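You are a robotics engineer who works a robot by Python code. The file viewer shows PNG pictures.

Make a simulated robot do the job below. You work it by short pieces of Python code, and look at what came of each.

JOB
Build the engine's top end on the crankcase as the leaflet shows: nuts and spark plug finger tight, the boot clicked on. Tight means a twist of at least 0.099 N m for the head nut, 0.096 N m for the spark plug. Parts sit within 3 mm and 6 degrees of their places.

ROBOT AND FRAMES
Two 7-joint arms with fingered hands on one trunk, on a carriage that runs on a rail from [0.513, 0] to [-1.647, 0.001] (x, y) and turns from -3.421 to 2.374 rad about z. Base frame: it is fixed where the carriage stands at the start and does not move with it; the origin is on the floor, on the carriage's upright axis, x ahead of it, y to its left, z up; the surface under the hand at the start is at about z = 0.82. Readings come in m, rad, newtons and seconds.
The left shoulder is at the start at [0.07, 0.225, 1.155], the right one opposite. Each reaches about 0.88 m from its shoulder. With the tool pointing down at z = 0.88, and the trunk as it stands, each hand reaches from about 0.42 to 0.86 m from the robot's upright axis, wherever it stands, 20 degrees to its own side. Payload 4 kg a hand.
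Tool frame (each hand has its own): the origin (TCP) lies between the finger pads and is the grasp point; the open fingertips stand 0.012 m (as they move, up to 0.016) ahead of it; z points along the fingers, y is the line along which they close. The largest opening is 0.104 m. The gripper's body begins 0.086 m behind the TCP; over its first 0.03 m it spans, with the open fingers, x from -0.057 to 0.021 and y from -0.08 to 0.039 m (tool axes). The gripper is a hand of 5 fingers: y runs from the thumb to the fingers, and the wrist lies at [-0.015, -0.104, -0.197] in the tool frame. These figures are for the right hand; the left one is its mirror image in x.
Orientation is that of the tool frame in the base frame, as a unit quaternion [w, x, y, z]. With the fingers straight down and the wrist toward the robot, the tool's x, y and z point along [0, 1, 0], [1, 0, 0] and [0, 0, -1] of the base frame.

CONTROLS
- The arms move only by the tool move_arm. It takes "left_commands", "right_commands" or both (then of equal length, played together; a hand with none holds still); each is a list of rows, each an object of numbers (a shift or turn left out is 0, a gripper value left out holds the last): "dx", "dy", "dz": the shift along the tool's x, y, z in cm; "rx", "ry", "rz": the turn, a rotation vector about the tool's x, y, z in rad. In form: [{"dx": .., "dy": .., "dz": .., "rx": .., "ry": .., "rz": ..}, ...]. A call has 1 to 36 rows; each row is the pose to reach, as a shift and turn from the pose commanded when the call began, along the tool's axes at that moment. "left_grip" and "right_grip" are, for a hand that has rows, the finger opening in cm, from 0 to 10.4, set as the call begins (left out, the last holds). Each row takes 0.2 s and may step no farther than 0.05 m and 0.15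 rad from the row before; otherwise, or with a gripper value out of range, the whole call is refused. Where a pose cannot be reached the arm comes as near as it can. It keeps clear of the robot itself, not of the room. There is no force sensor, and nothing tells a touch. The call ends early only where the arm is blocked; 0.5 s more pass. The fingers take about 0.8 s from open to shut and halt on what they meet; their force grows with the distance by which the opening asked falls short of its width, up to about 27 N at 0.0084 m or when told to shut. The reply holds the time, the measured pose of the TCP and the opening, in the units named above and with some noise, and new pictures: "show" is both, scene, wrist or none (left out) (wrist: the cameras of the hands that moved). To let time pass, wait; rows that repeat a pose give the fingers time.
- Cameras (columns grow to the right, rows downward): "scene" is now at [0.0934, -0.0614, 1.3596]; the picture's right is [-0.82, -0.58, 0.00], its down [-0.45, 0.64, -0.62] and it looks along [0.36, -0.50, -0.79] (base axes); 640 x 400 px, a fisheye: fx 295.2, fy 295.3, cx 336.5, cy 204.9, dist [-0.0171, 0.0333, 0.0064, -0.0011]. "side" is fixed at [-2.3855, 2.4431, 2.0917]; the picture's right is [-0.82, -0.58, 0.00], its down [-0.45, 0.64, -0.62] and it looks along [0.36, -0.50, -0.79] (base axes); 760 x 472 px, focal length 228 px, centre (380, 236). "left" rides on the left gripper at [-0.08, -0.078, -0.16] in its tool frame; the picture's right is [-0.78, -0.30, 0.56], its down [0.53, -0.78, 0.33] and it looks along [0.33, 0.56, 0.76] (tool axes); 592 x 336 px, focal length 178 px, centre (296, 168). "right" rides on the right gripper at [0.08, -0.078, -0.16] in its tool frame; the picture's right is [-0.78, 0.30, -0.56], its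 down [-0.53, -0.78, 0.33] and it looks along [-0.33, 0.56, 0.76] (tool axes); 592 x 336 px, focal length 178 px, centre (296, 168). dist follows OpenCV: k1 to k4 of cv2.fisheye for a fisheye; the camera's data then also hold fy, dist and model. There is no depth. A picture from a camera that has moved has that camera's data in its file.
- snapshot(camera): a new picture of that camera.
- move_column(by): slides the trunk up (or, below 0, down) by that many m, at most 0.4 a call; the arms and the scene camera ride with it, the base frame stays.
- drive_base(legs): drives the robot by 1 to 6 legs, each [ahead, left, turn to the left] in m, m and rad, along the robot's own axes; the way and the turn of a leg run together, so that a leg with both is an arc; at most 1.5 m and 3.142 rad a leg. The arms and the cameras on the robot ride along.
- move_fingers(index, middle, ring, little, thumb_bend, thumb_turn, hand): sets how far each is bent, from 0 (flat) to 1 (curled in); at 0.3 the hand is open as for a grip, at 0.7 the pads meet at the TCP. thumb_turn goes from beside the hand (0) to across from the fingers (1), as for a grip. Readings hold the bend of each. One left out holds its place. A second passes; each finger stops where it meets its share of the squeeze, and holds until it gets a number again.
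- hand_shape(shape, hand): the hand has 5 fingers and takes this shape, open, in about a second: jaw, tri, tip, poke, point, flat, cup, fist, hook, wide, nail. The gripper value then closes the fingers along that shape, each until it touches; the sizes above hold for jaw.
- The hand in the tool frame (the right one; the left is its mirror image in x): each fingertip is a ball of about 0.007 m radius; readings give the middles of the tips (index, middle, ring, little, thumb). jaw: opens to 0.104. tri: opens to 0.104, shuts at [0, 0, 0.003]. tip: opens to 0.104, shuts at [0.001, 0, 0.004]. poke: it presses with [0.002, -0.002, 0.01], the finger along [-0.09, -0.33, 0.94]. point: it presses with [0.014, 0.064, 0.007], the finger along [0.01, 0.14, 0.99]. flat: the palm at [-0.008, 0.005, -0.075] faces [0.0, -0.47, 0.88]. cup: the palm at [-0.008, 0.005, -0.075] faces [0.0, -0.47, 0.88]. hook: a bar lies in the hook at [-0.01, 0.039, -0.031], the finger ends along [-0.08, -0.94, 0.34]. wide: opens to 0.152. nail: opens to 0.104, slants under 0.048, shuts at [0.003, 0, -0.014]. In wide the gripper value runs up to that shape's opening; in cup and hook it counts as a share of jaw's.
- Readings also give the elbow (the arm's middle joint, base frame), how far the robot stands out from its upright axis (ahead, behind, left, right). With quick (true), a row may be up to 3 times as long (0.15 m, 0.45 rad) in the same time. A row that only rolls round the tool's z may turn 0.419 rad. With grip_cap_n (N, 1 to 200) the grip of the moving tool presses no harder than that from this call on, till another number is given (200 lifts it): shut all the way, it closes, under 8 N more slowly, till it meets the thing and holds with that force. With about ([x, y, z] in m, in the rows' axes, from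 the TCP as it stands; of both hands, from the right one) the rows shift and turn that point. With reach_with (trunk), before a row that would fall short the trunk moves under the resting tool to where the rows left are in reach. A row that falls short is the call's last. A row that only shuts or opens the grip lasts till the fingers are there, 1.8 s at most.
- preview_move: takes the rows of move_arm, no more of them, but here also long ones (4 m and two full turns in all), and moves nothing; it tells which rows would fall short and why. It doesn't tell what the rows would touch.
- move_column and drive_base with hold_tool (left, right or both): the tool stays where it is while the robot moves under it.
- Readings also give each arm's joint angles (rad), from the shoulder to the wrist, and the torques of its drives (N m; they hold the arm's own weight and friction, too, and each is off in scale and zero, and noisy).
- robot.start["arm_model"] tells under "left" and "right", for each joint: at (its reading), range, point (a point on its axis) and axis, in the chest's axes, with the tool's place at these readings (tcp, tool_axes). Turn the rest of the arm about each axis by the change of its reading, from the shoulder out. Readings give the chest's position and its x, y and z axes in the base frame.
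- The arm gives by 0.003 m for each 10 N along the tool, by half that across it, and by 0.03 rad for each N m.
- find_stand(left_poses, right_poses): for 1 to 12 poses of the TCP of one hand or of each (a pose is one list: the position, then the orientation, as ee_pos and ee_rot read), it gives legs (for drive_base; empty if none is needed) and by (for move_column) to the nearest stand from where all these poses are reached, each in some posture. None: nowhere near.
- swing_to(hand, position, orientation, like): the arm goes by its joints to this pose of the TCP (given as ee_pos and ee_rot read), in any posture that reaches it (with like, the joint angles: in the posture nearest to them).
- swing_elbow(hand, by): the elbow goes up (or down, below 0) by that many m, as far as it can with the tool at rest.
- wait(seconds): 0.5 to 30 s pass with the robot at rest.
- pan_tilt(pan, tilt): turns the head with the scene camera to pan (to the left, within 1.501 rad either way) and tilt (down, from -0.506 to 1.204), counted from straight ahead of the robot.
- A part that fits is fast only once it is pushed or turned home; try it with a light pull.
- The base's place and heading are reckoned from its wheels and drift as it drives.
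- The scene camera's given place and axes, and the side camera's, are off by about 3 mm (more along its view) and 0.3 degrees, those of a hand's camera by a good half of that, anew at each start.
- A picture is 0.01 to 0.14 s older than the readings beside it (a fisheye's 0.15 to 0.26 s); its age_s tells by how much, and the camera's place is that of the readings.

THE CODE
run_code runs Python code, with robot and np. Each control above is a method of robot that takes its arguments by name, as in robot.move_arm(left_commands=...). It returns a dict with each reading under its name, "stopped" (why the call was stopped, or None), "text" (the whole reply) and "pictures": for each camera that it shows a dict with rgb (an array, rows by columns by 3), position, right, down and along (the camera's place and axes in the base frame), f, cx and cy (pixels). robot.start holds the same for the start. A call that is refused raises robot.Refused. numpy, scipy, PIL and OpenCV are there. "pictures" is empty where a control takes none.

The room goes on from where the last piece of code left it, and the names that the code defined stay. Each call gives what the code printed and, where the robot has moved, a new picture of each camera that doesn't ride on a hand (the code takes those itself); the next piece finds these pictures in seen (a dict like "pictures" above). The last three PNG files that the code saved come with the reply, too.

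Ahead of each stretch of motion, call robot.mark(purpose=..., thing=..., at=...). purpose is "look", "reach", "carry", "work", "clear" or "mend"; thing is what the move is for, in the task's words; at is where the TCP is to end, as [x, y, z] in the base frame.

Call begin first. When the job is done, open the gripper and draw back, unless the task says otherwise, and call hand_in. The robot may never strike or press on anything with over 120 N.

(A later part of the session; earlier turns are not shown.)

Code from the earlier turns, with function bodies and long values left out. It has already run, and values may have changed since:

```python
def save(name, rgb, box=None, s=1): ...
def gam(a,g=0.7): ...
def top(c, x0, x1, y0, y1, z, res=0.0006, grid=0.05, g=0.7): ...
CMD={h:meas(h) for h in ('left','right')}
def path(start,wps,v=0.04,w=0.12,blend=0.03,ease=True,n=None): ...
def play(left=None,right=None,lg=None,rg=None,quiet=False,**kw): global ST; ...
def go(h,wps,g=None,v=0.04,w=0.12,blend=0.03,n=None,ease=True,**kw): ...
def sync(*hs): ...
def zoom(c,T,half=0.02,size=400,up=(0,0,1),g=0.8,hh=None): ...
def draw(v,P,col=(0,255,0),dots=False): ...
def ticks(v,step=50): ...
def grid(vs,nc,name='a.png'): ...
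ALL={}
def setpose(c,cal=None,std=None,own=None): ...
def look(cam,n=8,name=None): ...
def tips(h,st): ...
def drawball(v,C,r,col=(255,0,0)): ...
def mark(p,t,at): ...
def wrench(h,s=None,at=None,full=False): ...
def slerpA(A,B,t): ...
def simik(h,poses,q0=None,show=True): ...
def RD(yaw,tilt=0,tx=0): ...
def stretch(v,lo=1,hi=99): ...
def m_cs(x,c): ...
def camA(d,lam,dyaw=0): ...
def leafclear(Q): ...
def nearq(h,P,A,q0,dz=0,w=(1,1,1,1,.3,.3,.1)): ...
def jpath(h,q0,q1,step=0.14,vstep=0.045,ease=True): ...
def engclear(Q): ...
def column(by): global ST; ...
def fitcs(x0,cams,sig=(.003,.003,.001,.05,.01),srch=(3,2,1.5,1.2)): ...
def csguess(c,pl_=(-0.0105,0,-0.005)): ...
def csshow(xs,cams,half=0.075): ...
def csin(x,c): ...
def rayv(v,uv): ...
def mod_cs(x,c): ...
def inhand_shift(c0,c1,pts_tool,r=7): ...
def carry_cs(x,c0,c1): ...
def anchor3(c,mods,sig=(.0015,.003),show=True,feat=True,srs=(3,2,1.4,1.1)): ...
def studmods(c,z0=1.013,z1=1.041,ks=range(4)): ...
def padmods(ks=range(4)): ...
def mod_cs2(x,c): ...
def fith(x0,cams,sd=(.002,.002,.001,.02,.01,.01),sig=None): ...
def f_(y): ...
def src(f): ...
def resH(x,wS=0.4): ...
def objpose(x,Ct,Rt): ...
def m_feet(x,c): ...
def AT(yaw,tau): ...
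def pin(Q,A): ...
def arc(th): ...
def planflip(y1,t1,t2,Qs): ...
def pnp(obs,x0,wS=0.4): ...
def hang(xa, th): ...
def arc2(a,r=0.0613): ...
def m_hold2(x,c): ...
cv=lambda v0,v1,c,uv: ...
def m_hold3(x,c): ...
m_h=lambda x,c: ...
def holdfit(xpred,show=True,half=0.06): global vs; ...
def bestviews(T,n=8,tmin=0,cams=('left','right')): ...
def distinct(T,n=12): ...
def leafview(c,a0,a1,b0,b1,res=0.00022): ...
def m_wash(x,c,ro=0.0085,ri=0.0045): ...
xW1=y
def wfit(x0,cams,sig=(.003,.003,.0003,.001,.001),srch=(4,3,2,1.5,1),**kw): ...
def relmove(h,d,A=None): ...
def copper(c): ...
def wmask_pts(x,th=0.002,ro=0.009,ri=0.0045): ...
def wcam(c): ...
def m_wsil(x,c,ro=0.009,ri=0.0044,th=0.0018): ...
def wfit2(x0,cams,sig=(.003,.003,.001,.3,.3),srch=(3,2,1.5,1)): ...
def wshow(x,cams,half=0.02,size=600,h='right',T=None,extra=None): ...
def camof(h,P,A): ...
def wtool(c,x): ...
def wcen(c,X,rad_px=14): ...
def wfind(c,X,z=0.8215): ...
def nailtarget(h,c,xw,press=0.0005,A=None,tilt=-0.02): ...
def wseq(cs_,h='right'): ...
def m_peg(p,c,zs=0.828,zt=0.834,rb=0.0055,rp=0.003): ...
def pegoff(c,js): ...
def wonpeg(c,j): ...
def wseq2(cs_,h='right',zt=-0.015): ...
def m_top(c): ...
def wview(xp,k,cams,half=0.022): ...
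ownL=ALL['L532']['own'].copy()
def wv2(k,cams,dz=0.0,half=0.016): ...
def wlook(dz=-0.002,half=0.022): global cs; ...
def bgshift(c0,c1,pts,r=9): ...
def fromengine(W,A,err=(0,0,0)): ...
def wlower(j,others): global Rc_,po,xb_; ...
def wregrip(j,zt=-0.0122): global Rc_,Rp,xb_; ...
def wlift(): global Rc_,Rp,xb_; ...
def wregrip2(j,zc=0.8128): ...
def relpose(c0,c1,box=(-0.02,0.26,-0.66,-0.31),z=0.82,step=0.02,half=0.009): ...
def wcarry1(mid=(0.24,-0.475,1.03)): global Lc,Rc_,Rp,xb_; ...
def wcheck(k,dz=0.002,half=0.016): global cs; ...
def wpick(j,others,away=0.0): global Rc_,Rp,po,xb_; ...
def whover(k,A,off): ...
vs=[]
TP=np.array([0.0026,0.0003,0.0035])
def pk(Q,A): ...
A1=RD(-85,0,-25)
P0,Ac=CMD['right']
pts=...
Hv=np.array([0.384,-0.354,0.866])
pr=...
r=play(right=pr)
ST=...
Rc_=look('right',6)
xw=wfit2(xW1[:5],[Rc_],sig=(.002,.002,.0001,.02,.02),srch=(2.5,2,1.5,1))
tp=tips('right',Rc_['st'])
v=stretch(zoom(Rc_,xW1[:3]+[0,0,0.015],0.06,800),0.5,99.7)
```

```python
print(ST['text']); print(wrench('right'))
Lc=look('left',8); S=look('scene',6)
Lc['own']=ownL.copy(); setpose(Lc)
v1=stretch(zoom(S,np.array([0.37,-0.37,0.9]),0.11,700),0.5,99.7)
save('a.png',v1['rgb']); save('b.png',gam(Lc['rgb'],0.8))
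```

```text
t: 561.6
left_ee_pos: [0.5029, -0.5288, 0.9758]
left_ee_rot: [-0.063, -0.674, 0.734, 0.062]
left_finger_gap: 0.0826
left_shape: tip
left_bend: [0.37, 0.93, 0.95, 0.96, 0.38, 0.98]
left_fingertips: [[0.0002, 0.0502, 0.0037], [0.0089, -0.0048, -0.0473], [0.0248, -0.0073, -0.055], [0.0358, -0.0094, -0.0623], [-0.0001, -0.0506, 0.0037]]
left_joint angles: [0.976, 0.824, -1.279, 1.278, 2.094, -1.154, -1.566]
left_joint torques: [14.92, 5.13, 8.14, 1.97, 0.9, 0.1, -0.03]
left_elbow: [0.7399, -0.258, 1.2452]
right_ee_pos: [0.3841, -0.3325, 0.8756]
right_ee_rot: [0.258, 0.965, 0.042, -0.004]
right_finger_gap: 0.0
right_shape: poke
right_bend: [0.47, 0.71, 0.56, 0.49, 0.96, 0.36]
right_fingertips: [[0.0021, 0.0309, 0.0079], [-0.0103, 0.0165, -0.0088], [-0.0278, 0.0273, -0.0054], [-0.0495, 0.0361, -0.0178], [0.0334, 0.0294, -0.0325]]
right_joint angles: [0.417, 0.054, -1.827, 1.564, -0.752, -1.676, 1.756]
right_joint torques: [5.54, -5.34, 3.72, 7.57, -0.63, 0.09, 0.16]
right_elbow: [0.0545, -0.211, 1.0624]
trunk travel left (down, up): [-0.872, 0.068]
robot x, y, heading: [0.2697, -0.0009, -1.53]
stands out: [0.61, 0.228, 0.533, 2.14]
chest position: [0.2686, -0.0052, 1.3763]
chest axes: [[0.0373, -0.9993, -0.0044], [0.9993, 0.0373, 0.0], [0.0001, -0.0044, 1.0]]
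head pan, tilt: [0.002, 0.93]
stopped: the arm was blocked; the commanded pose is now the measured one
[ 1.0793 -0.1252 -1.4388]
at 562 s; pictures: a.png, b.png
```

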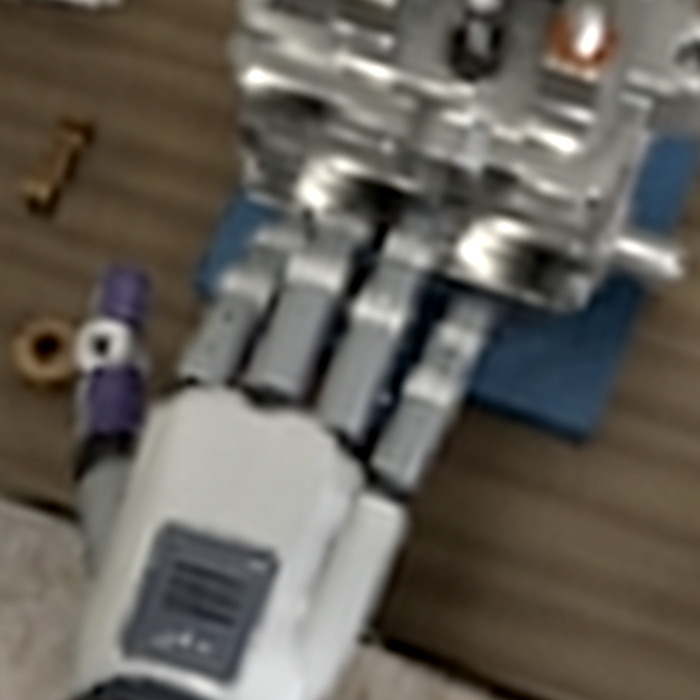

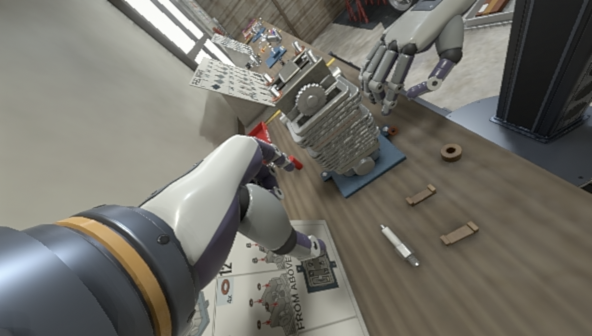

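```python
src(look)
Lc=look('left',12); st=Lc['st']
for k_ in ['t','left_ee_pos','right_ee_pos','right_bend','right_fingertips','chest position','chest axes','robot x, y, heading']: print(k_,st.get(k_))
Lc['own']=ownL.copy(); setpose(Lc)
old=[c for n_,c in ALL.items() if c.get('cam')=='left' and 557.5<c['st']['t']<559][-1]; old['own']=ownL.copy(); setpose(old)
vs=[stretch(zoom(c,np.array([0.37,-0.44,0.96]),0.10,800),0.5,99.7) for c in (old,Lc)]
for v in vs: ticks(v,50)
grid(vs,2,'a.png')
```

```text
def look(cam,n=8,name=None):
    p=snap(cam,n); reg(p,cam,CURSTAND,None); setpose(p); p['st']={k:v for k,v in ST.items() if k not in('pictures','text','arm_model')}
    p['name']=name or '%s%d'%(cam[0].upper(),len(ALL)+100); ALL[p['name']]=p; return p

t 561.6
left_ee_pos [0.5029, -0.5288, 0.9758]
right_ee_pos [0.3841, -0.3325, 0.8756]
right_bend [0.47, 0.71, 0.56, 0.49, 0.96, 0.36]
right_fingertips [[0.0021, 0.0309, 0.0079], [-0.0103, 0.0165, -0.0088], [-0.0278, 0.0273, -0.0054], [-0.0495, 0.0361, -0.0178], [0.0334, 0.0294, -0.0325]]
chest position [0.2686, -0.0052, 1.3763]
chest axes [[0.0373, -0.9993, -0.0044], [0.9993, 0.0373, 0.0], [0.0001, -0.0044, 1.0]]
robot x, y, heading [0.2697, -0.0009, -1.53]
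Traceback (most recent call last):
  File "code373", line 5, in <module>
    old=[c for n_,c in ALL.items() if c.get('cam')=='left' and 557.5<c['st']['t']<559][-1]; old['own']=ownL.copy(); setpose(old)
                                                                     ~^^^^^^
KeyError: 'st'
at 562 s; pictures: none, as the robot has not moved
```

```python
r=robot.snapshot(camera='left'); print(r['text'][:1500])
old=[c for n_,c in ALL.items() if c.get('cam')=='left' and 'st' in c and 557.5<c['st']['t']<559][-1]; old['own']=ownL.copy(); setpose(old)
print(old['position'],Lc['position'])
vs=[stretch(zoom(c,np.array([0.37,-0.44,0.96]),0.10,800),0.5,99.7) for c in (old,Lc)]
for v in vs: ticks(v,50)
grid(vs,2,'a.png')
```

```text
taken
[ 0.6213 -0.4481  1.1217] [ 0.6219 -0.4523  1.1192]
at 562 s; pictures: a.png
```

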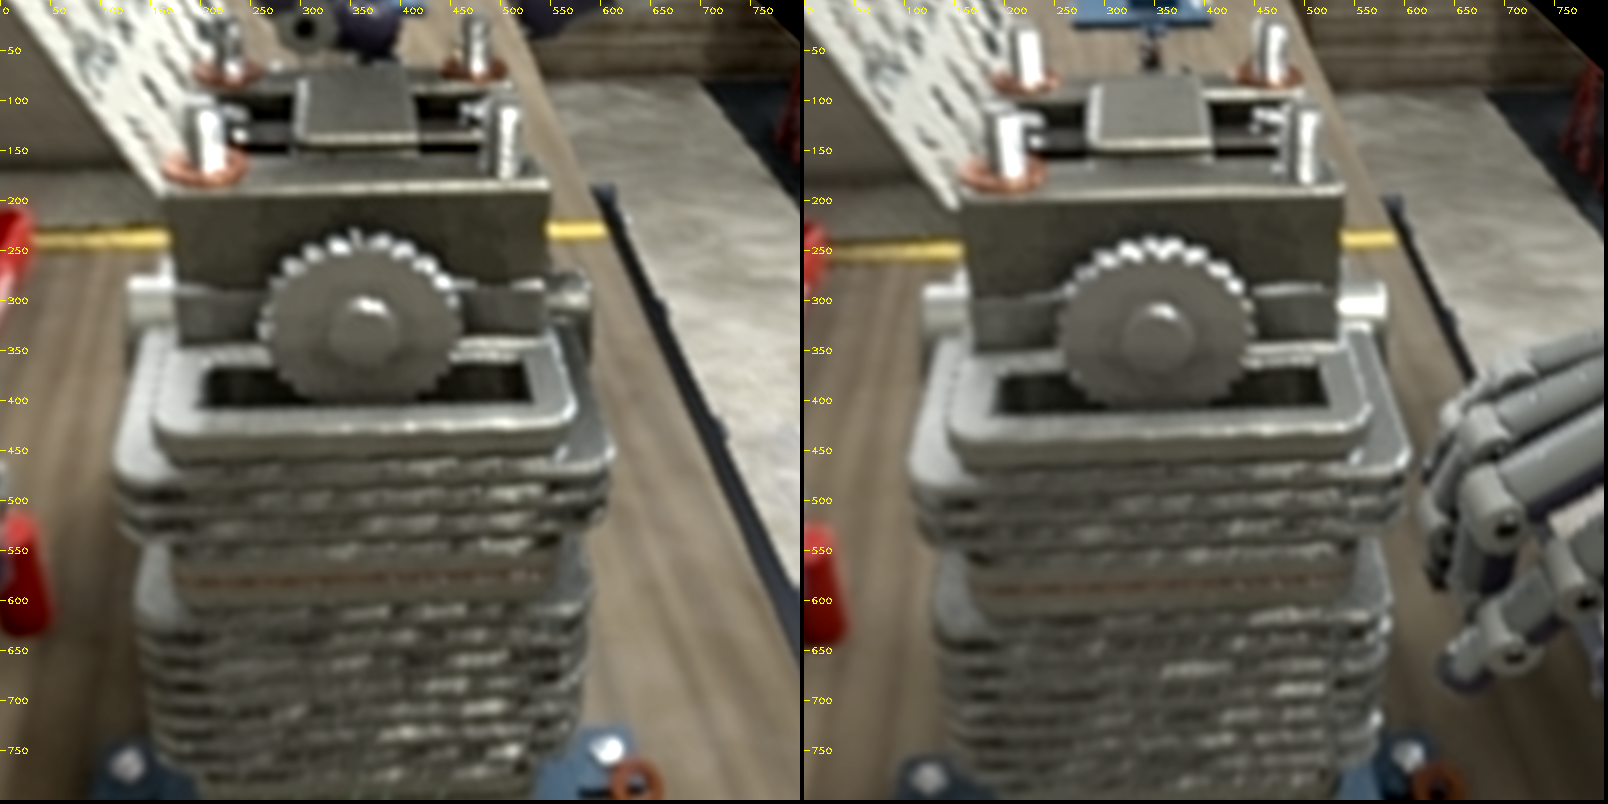

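```python
mark('mend','washer',ST['right_ee_pos'])
ST=robot.move_fingers(hand='right',index=0.6,middle=0.97,ring=0.97,little=0.97)
print(ST['text'])
print(CMD['left'][0]); sync('right')
Rc_=look('right',6); F0r=wrench('right'); tp=tips('right',ST); print(tp,F0r)
xw=wfit2(xW1[:5],[Rc_],sig=(.002,.002,.0001,.02,.02),srch=(2.5,2,1.5,1)); print(xw)
v=stretch(zoom(Rc_,xW1[:3]+[0,0,0.025],0.06,700),0.5,99.7); draw(v,m_wsil(xw,Rc_)[0],dots=True); drawball(v,tp[0],0.007)
Lc=look('left',12); Lc['own']=ownL.copy(); setpose(Lc); v2=stretch(zoom(Lc,xW1[:3]+[0,0,0.04],0.08,700),0.5,99.7); drawball(v2,tp[0],0.007); draw(v2,m_wsil(xw,Lc)[0],dots=True)
grid([v,v2],2,'a.png')
```

```text
t: 563.0
left_ee_pos: [0.5025, -0.5238, 0.9795]
left_ee_rot: [-0.065, -0.674, 0.734, 0.06]
left_finger_gap: 0.0826
left_shape: tip
left_bend: [0.37, 0.93, 0.95, 0.96, 0.38, 0.98]
left_fingertips: [[0.0002, 0.0502, 0.0037], [0.0089, -0.0048, -0.0473], [0.0248, -0.0073, -0.055], [0.0358, -0.0094, -0.0623], [-0.0001, -0.0506, 0.0037]]
left_joint angles: [0.976, 0.824, -1.279, 1.276, 2.094, -1.155, -1.566]
left_joint torques: [14.48, 4.87, 8.35, 1.76, 0.87, 0.23, -0.02]
left_elbow: [0.7399, -0.258, 1.2452]
right_ee_pos: [0.3871, -0.3243, 0.8795]
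right_ee_rot: [0.247, 0.968, 0.045, 0.0]
right_finger_gap: 0.0289
right_shape: fingers
right_bend: [0.69, 0.88, 0.88, 0.88, 1.0, 0.97]
right_fingertips: [[0.0036, 0.0034, 0.0037], [-0.009, -0.0029, -0.0392], [-0.0253, -0.0069, -0.0435], [-0.0354, -0.007, -0.0492], [0.0092, -0.0018, -0.0399]]
right_joint angles: [0.415, 0.059, -1.82, 1.588, -0.733, -1.672, 1.742]
right_joint torques: [5.62, -5.07, 3.21, 7.12, -1.03, -0.19, 0.14]
right_elbow: [0.0526, -0.2092, 1.0651]
trunk travel left (down, up): [-0.872, 0.068]
robot x, y, heading: [0.2697, -0.0009, -1.528]
stands out: [0.606, 0.228, 0.533, 2.14]
chest position: [0.27, -0.0004, 1.3762]
chest axes: [[0.0378, -0.9993, 0.0002], [0.9993, 0.0378, -0.0001], [0.0001, 0.0002, 1.0]]
head pan, tilt: [0.002, 0.93]
[ 0.505 -0.525  0.98 ]
[[ 0.3911 -0.3287  0.8778]
 [ 0.377  -0.3038  0.9127]
 [ 0.3603 -0.2997  0.915 ]
 [ 0.3501 -0.2977  0.9201]
 [ 0.3952 -0.3028  0.9135]] [-0.1666 -0.0071  0.0034]
  fit [('R628', 40, 0.3)]
[ 0.3788 -0.3686  0.8263 -0.2303  0.4239]
at 563 s; pictures: scene, side, a.png
```

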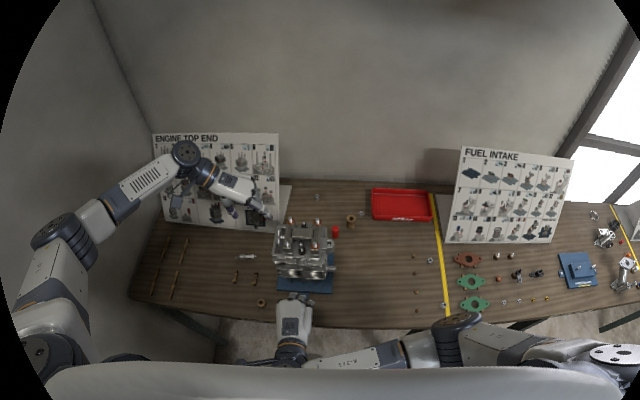

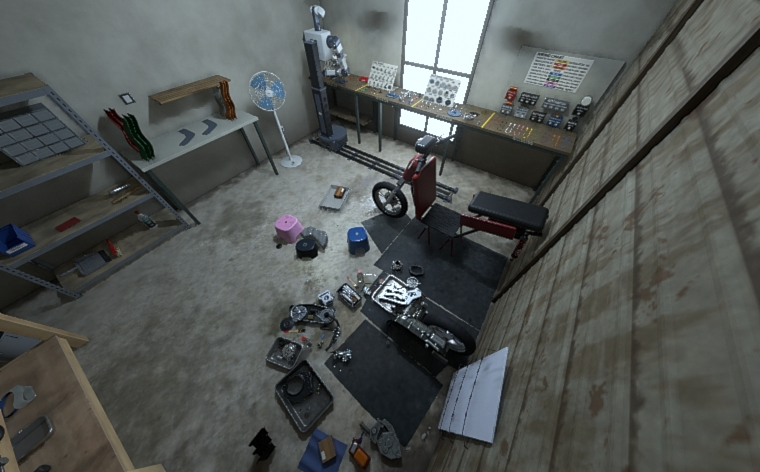

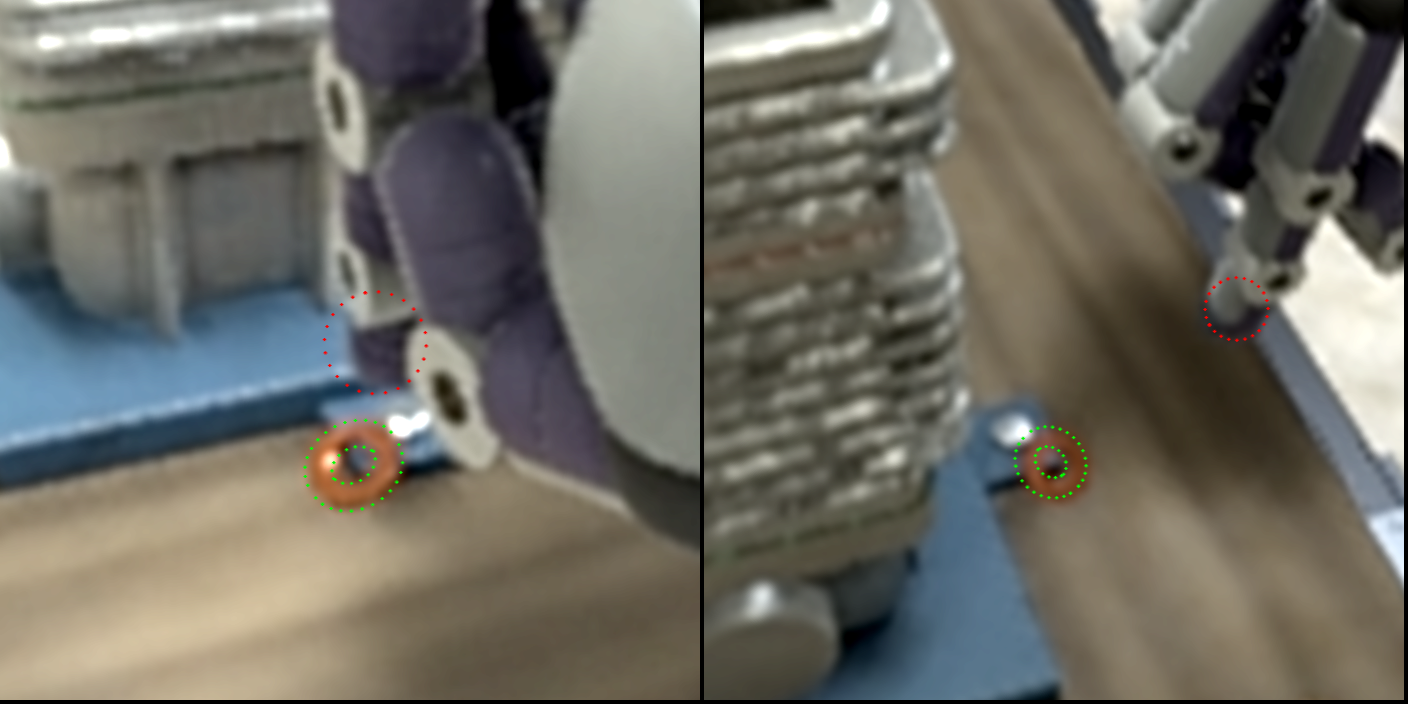

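```python
TP=np.array(ST['right_fingertips'][0]); A1=RD(-85,0,-25)
Q1=np.array([0.3825,-0.3668,0.8375])
mark('reach','washer',pk(Q1,A1)[0])
r=go('right',[pk(Q1+[0.002,0.004,0.012],A1),pk(Q1,A1)],v=0.025,blend=0.008)
def pview(W,half=0.03):
    global Rc_,Lc,xw
    Rc_=look('right',6); Lc=look('left',12); Lc['own']=ownL.copy(); setpose(Lc); tp=tips('right',ST)[0]; print('tip',tp,ST['right_fingertips'][0],'F',(wrench('right')-F0r).round(1))
    vs=[]
    for c in (Rc_,Lc):
        v=stretch(zoom(c,W,half,700),0.5,99.7); drawball(v,tp,0.005); ticks(v,50); vs.append(v)
    grid(vs,2,'a.png')
pview(xW1[:3]+[0,0,0.005])
```

```text
t 564.4 stopped: None
  right [ 0.3785 -0.3631  0.8381] err [-0.1 -0.6 -1.5] [-0.3  0.  -0.1] gap 0.029 F [-0.8  0.4  0.3] q [0.45, 0.06, -1.77, 1.45, -0.64, -1.53, 1.79]
tip [ 0.3815 -0.3663  0.8355] [0.0028, 0.002, 0.0037] F [-0.7  0.4  0.3]
at 564 s; pictures: scene, side, a.png
```

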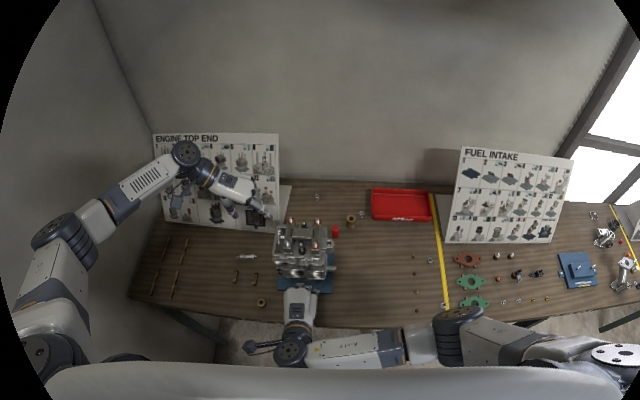

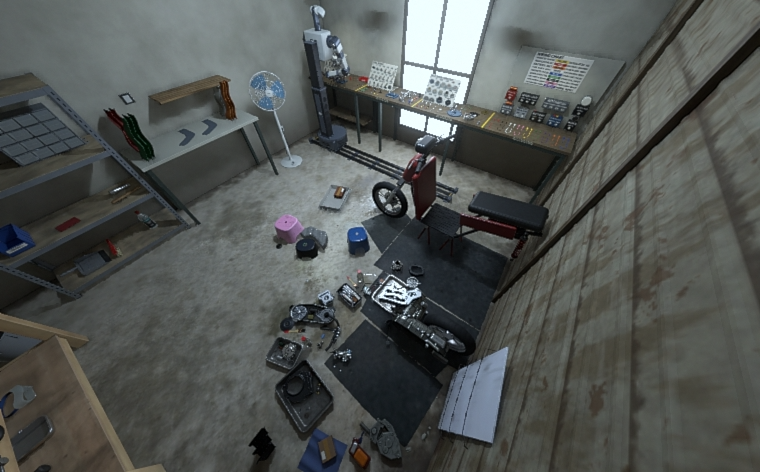

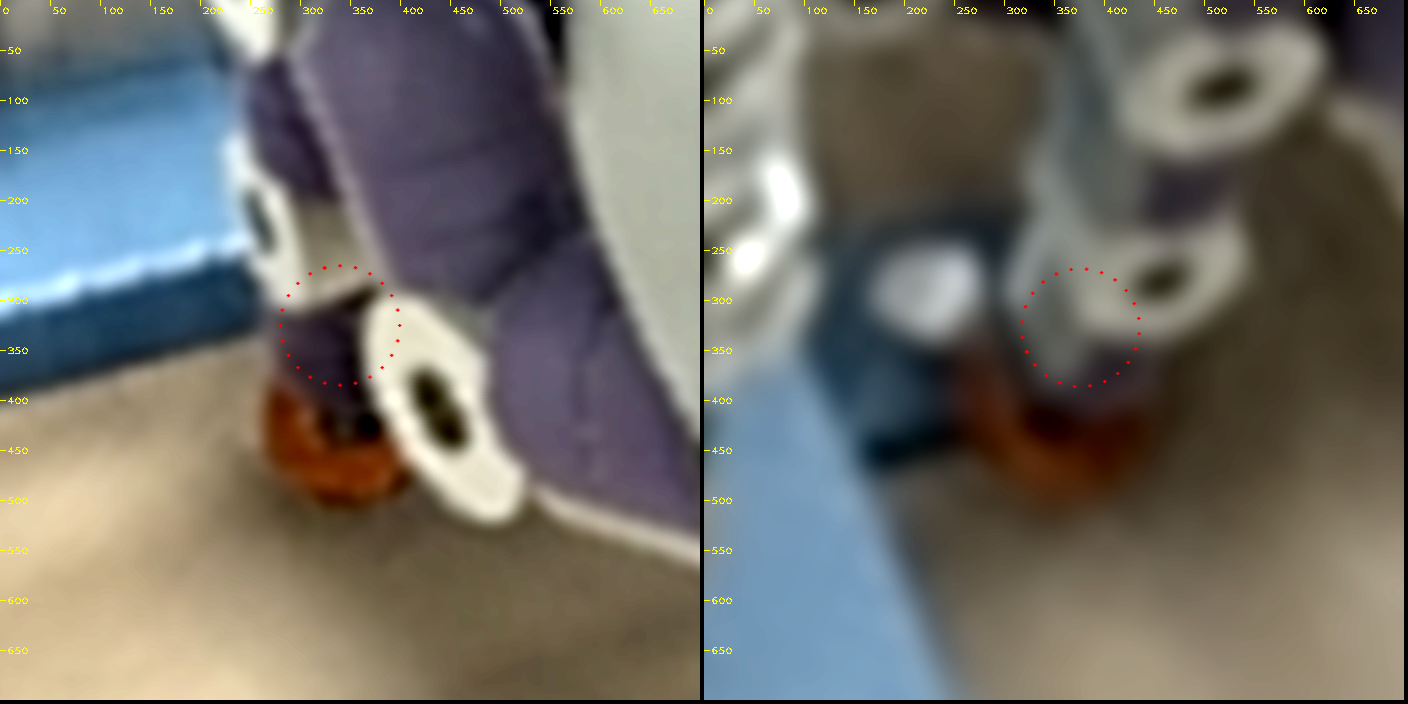

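```python
P0,Ac=CMD['right']
ds=[[-0.0004,-0.0005,-0.0042],[0.002,0.002,-0.006],[0.006,0.007,-0.0082],[0.008,0.014,-0.0095],[0.006,0.022,-0.0095]]
mark('carry','washer',P0+ds[-1])
r=play(right=[(P0+d,Ac) for d in ds])
pview(tips('right',ST)[0]-[0,0,0.003])
```

```text
t 565.9 stopped: None
  right [ 0.3845 -0.3418  0.8295] err [-0.1 -1.3 -0.6] [-0.3  0.  -0.1] gap 0.0289 F [ 0.3  0.3 -1.4] q [0.4, 0.04, -1.79, 1.42, -0.68, -1.55, 1.81]
tip [ 0.3883 -0.3459  0.8274] [0.0035, 0.0031, 0.0036] F [ 0.5  0.3 -1.4]
at 566 s; pictures: scene, side, a.png
```

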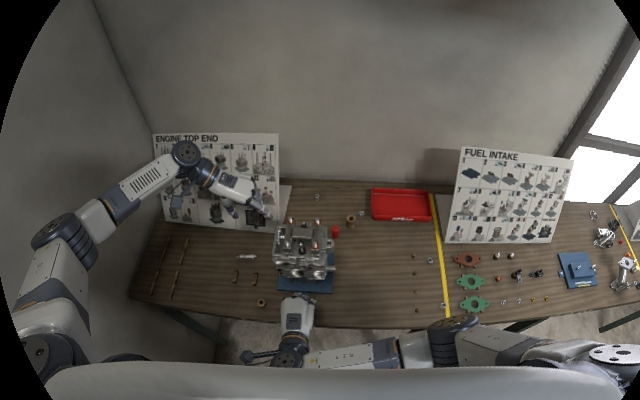

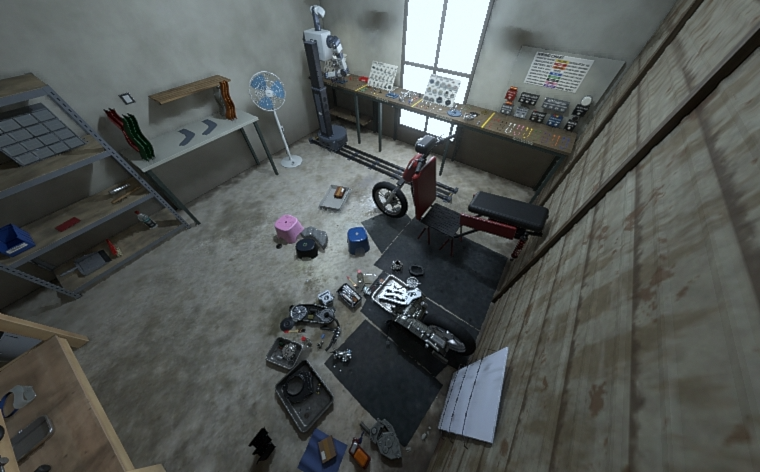

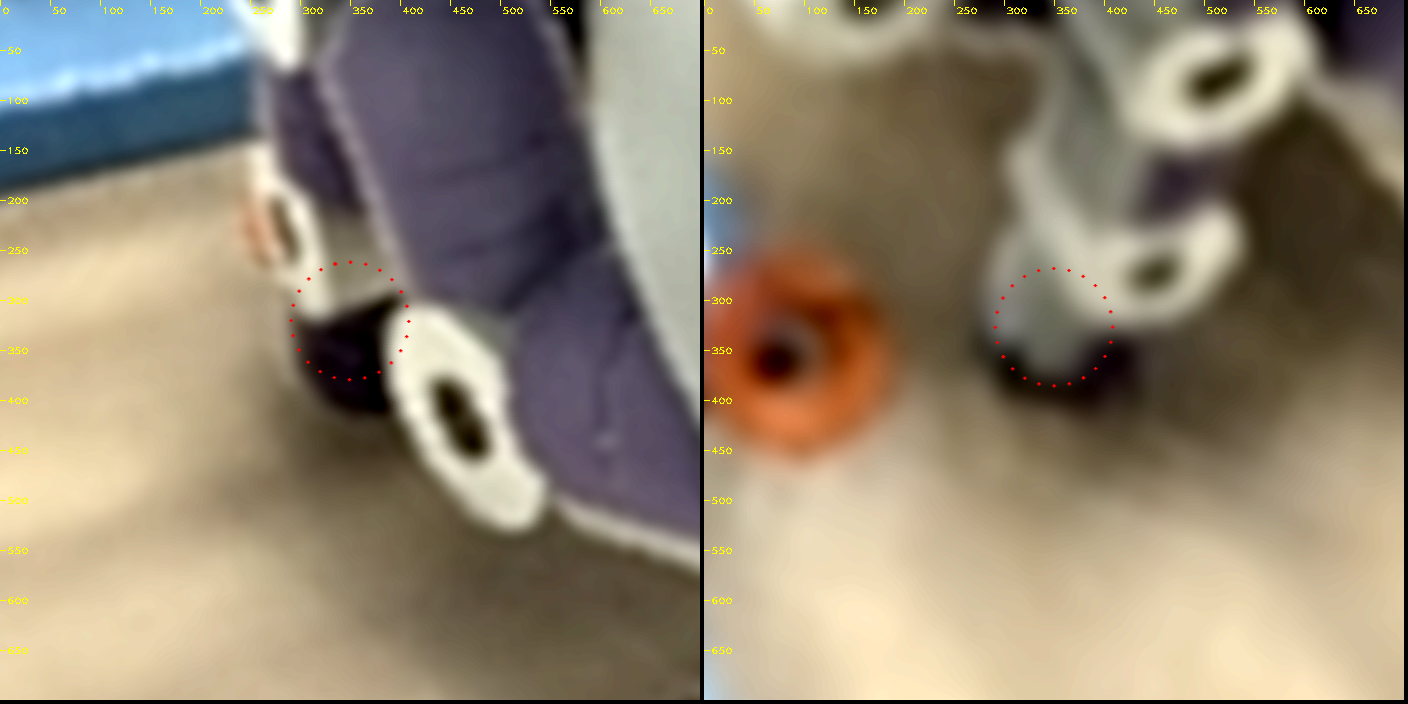

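```python
Lc=look('left',30); Lc['own']=ownL.copy(); setpose(Lc)
Lp=[c for n_,c in ALL.items() if c.get('cam')=='left' and 'st' in c and abs(c['st']['t']-563.0)<0.05][-1]
vs=[]
for c in (Lp,Lc):
    x_=wfit2(xW1[:5],[c],sig=(.004,.004,.0001,.2,.2),srch=(3,2,1.5,1)); print(x_)
    v=stretch(zoom(c,xW1[:3],0.03,600),0.5,99.7); draw(v,m_wsil(x_,c)[0],dots=True); ticks(v,50); vs.append(v)
Rc_=look('right',20); v=stretch(zoom(Rc_,xW1[:3],0.03,600),0.5,99.7); draw(v,m_wsil(x_,Rc_)[0],dots=True); vs.append(v)
grid(vs,3,'a.png')
```

```text
fit [('L629', 43, 0.19)]
[ 0.3807 -0.368   0.8263 -0.3465  0.636 ]
  fit [('L634', 40, 0.15)]
[ 0.3814 -0.3673  0.8263 -0.3085  0.3513]
at 566 s; pictures: a.png
```

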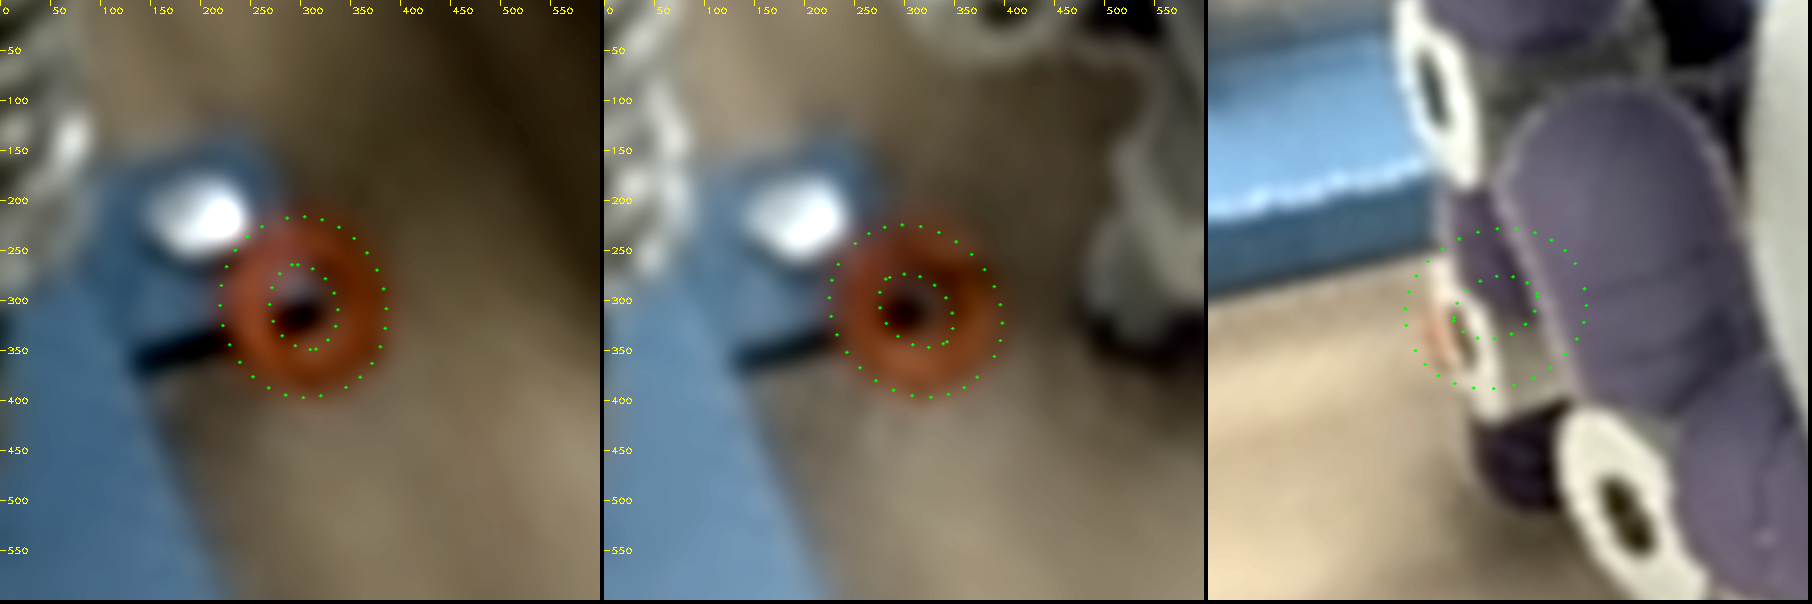

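```python
tp=tips('right',ST)[0]; P0,Ac=CMD['right']; off=P0-np.array([0.3880,-0.3455,0.8276])
Qs=[[0.386,-0.352,0.8355],[0.3825,-0.365,0.8375],[0.3815,-0.3672,0.833],[0.3813,-0.3672,0.8283]]
mark('mend','washer',off+Qs[-1])
r=play(right=[(off+q,Ac) for q in Qs]); pview(np.array([0.381,-0.367,0.828]))
```

```text
t 567.3 stopped: None
  right [ 0.3791 -0.3612  0.8345] err [1.2 1.  3.7] [-0.7 -0.2  0.1] gap 0.0289 F [ -1.3  -1.6 -11.8] q [0.44, 0.06, -1.78, 1.44, -0.65, -1.52, 1.8]
tip [ 0.3829 -0.3653  0.8325] [0.0035, 0.0031, 0.0036] F [ -1.1  -1.6 -11.8]
at 567 s; pictures: scene, side, a.png
```

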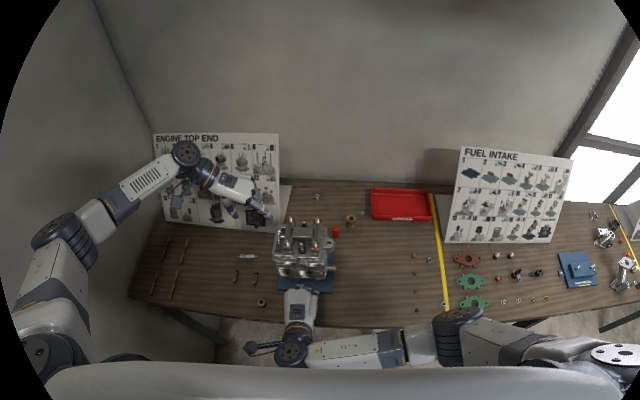

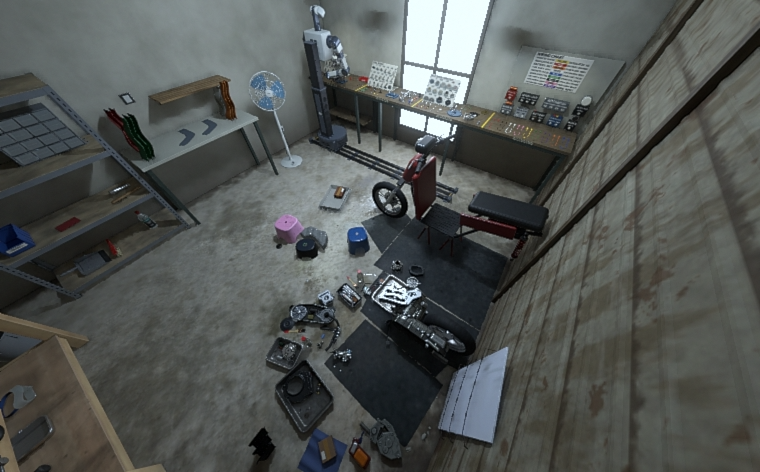

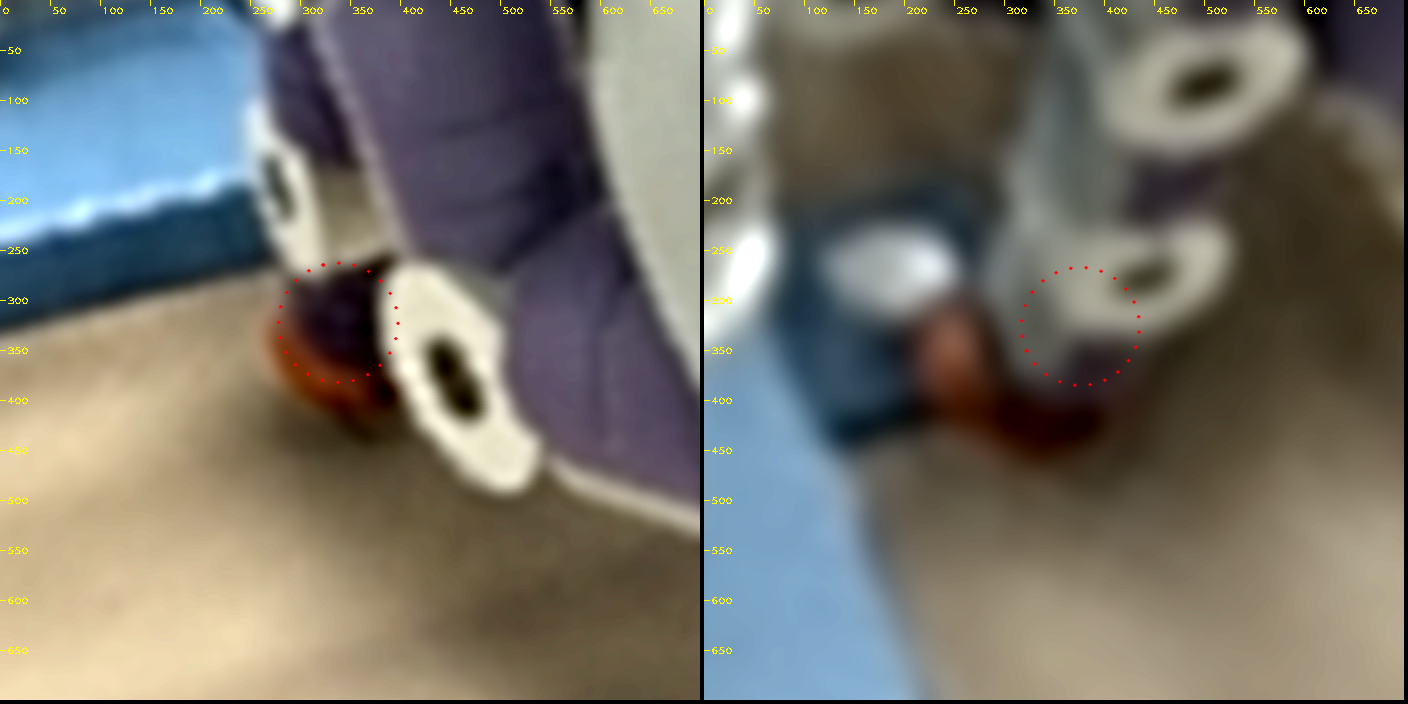

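```python
P0,Ac=CMD['right']
ds=[[0.0035,0.0035,0],[0.007,0.008,-0.0008],[0.009,0.014,-0.0015],[0.007,0.022,-0.0015]]
mark('carry','washer',P0+ds[-1])
r=play(right=[(P0+d,Ac) for d in ds])
pview(tips('right',ST)[0]-[0,0,0.004])
```

```text
t 569.0 stopped: None
  right [ 0.3863 -0.3418  0.8271] err [ 1.4 -1.6 -2.2] [-0.1 -0.   0.1] gap 0.0295 F [-0.3  1.4 -1.6] q [0.4, 0.04, -1.79, 1.42, -0.67, -1.54, 1.81]
tip [ 0.3901 -0.3458  0.825 ] [0.0035, 0.0031, 0.0036] F [-0.2  1.4 -1.6]
at 569 s; pictures: scene, side, a.png
```

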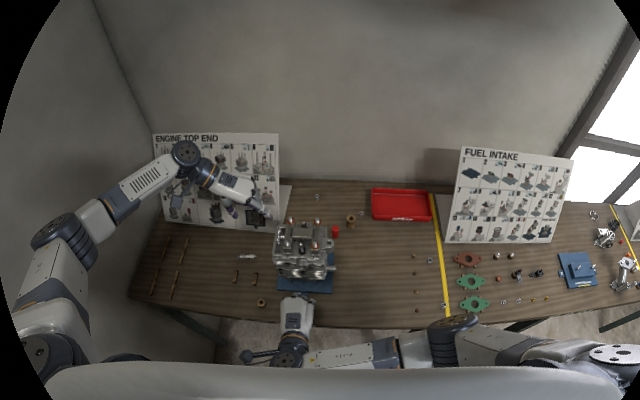

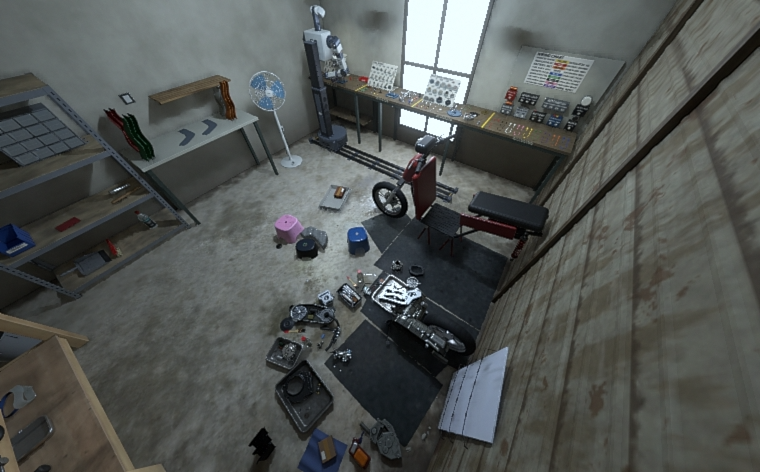

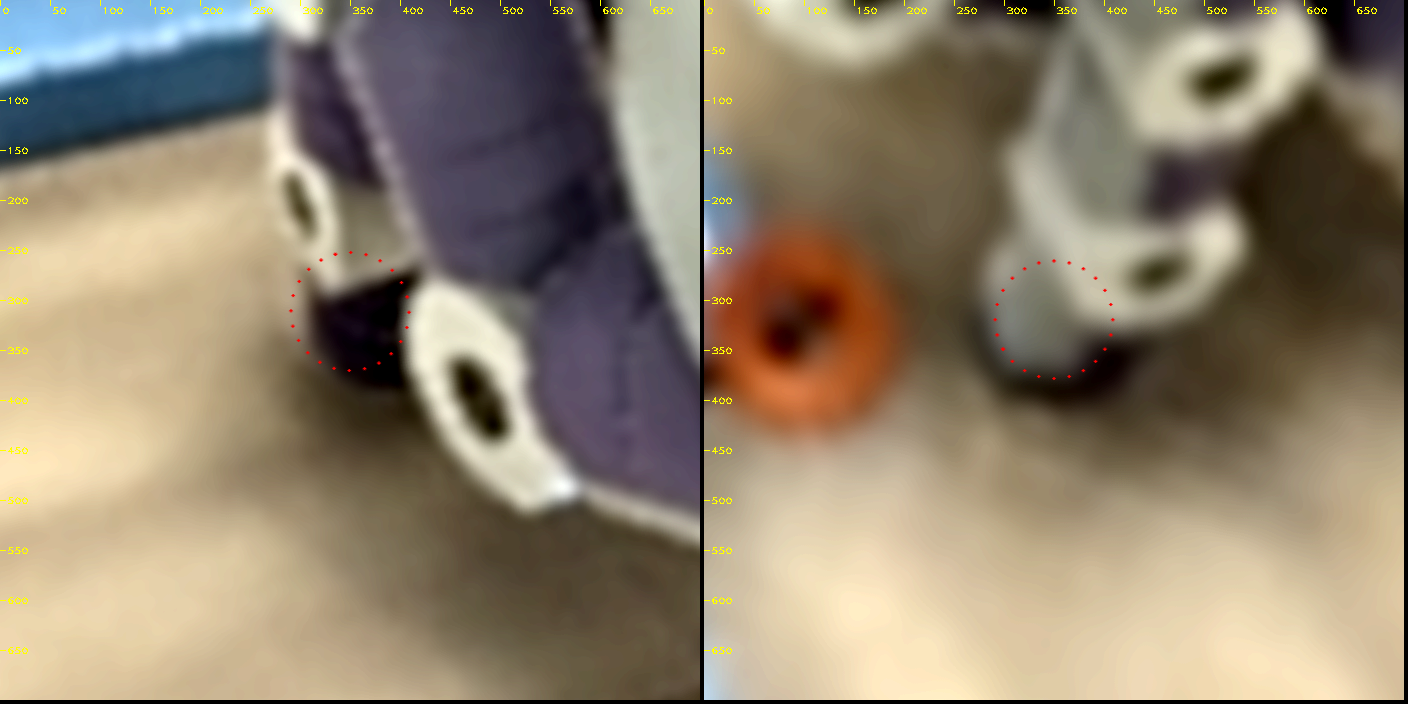

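```python
Lc=look('left',30); Lc['own']=ownL.copy(); setpose(Lc)
x_=wfit2(xW1[:5],[Lc],sig=(.004,.004,.0001,.2,.2),srch=(3,2,1.5,1)); print(x_)
ims=[np.array(top(ALL[n_],0.345,0.405,-0.40,-0.35,0.8246,0.0001,0.01)) for n_ in ('L134','L120')]
ims.append(np.array(top(Lc,0.345,0.405,-0.40,-0.35,0.8246,0.0001,0.01)))
ims+= [np.array(top(ALL[n_],0.345,0.405,-0.40,-0.35,0.8246,0.0001,0.01)) for n_ in ('R195','R529','R628')]
save('a.png',np.vstack([np.hstack(ims[:3]),np.hstack(ims[3:])]))
```

```text
fit [('L640', 41, 0.23)]
[ 0.3839 -0.3667  0.8263 -0.4109  0.5195]
at 569 s; pictures: a.png
```

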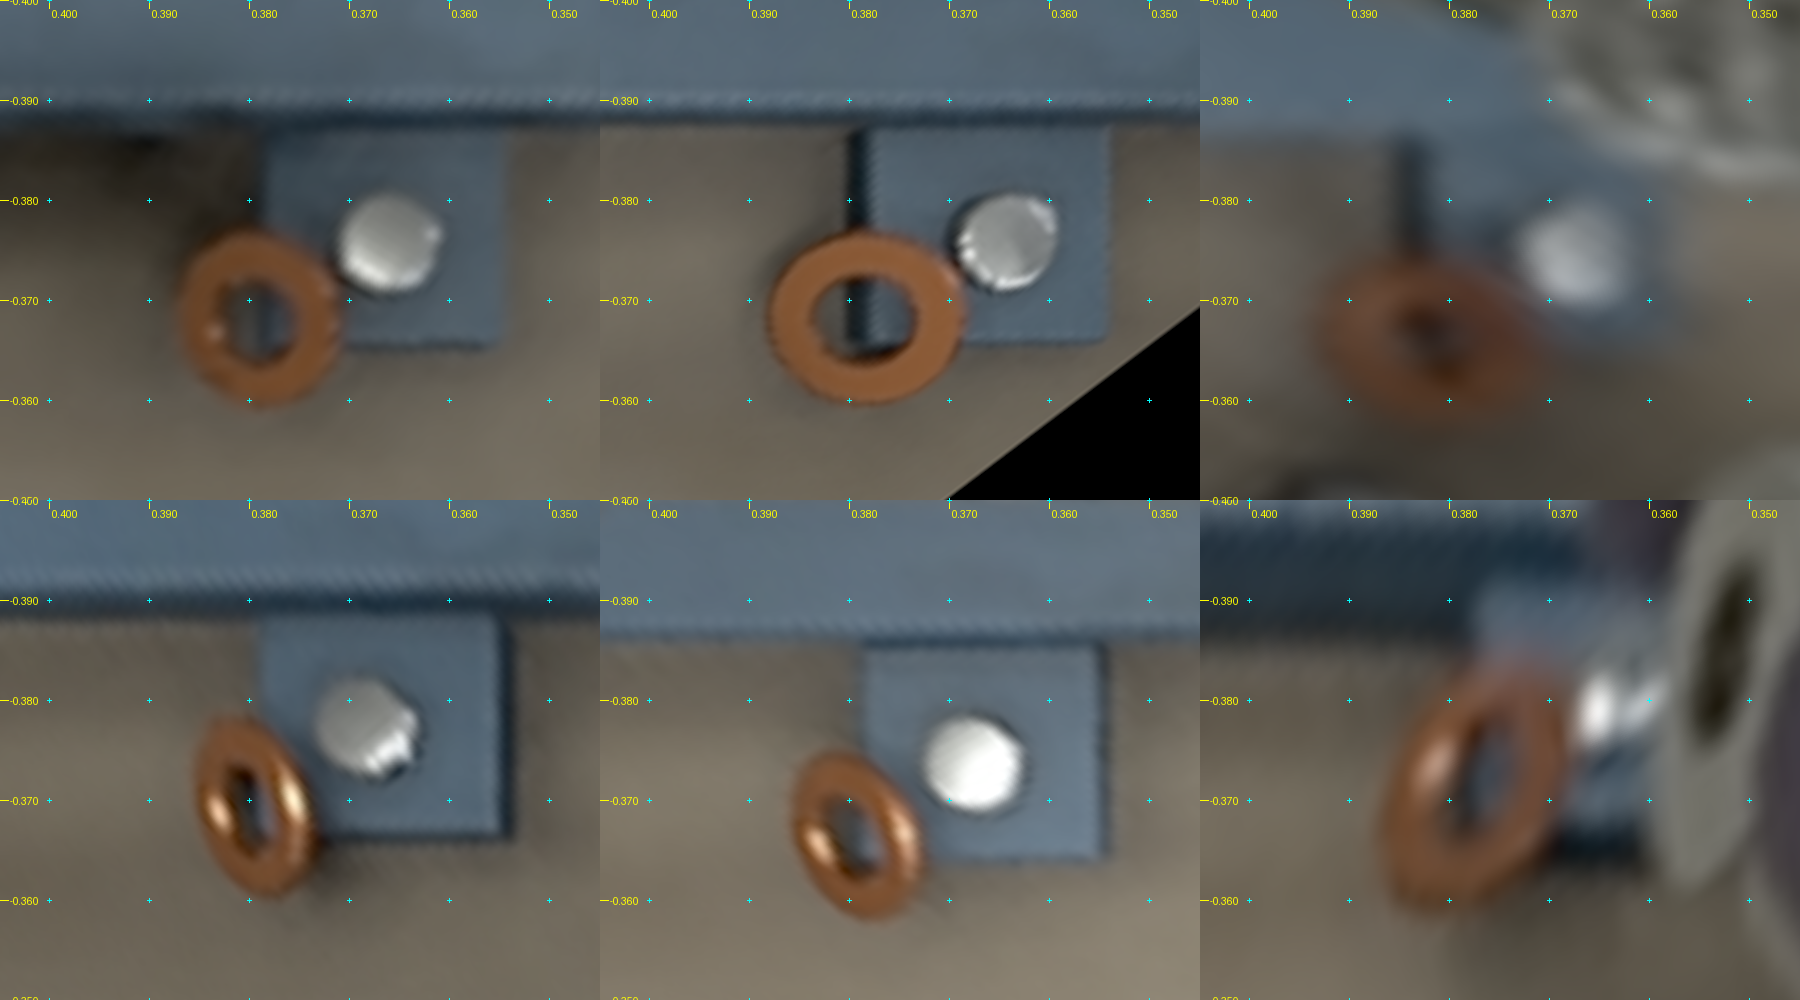

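```python
P0,Ac=CMD['right']
Qs=[[0.378,-0.347,0.834],[0.364,-0.355,0.835],[0.3615,-0.3650,0.8330],[0.366,-0.3655,0.8320],[0.371,-0.3655,0.8317],[0.376,-0.365,0.8316],[0.380,-0.3645,0.8316]]
mark('mend','washer',off+Qs[-1])
r=play(right=[(off+q,Ac) for q in Qs]); pview(np.array([0.385,-0.367,0.826]))
```

```text
t 570.7 stopped: None
  right [ 0.3774 -0.359   0.8312] err [ 0.8  0.5 -2.9] [-0.1 -0.   0.1] gap 0.0283 F [-0.3 -0.2 -0. ] q [0.43, 0.06, -1.77, 1.44, -0.65, -1.52, 1.8]
tip [ 0.3801 -0.3607  0.8285] [0.0027, 0.0006, 0.0032] F [-0.1 -0.2 -0. ]
at 571 s; pictures: scene, side, a.png
```

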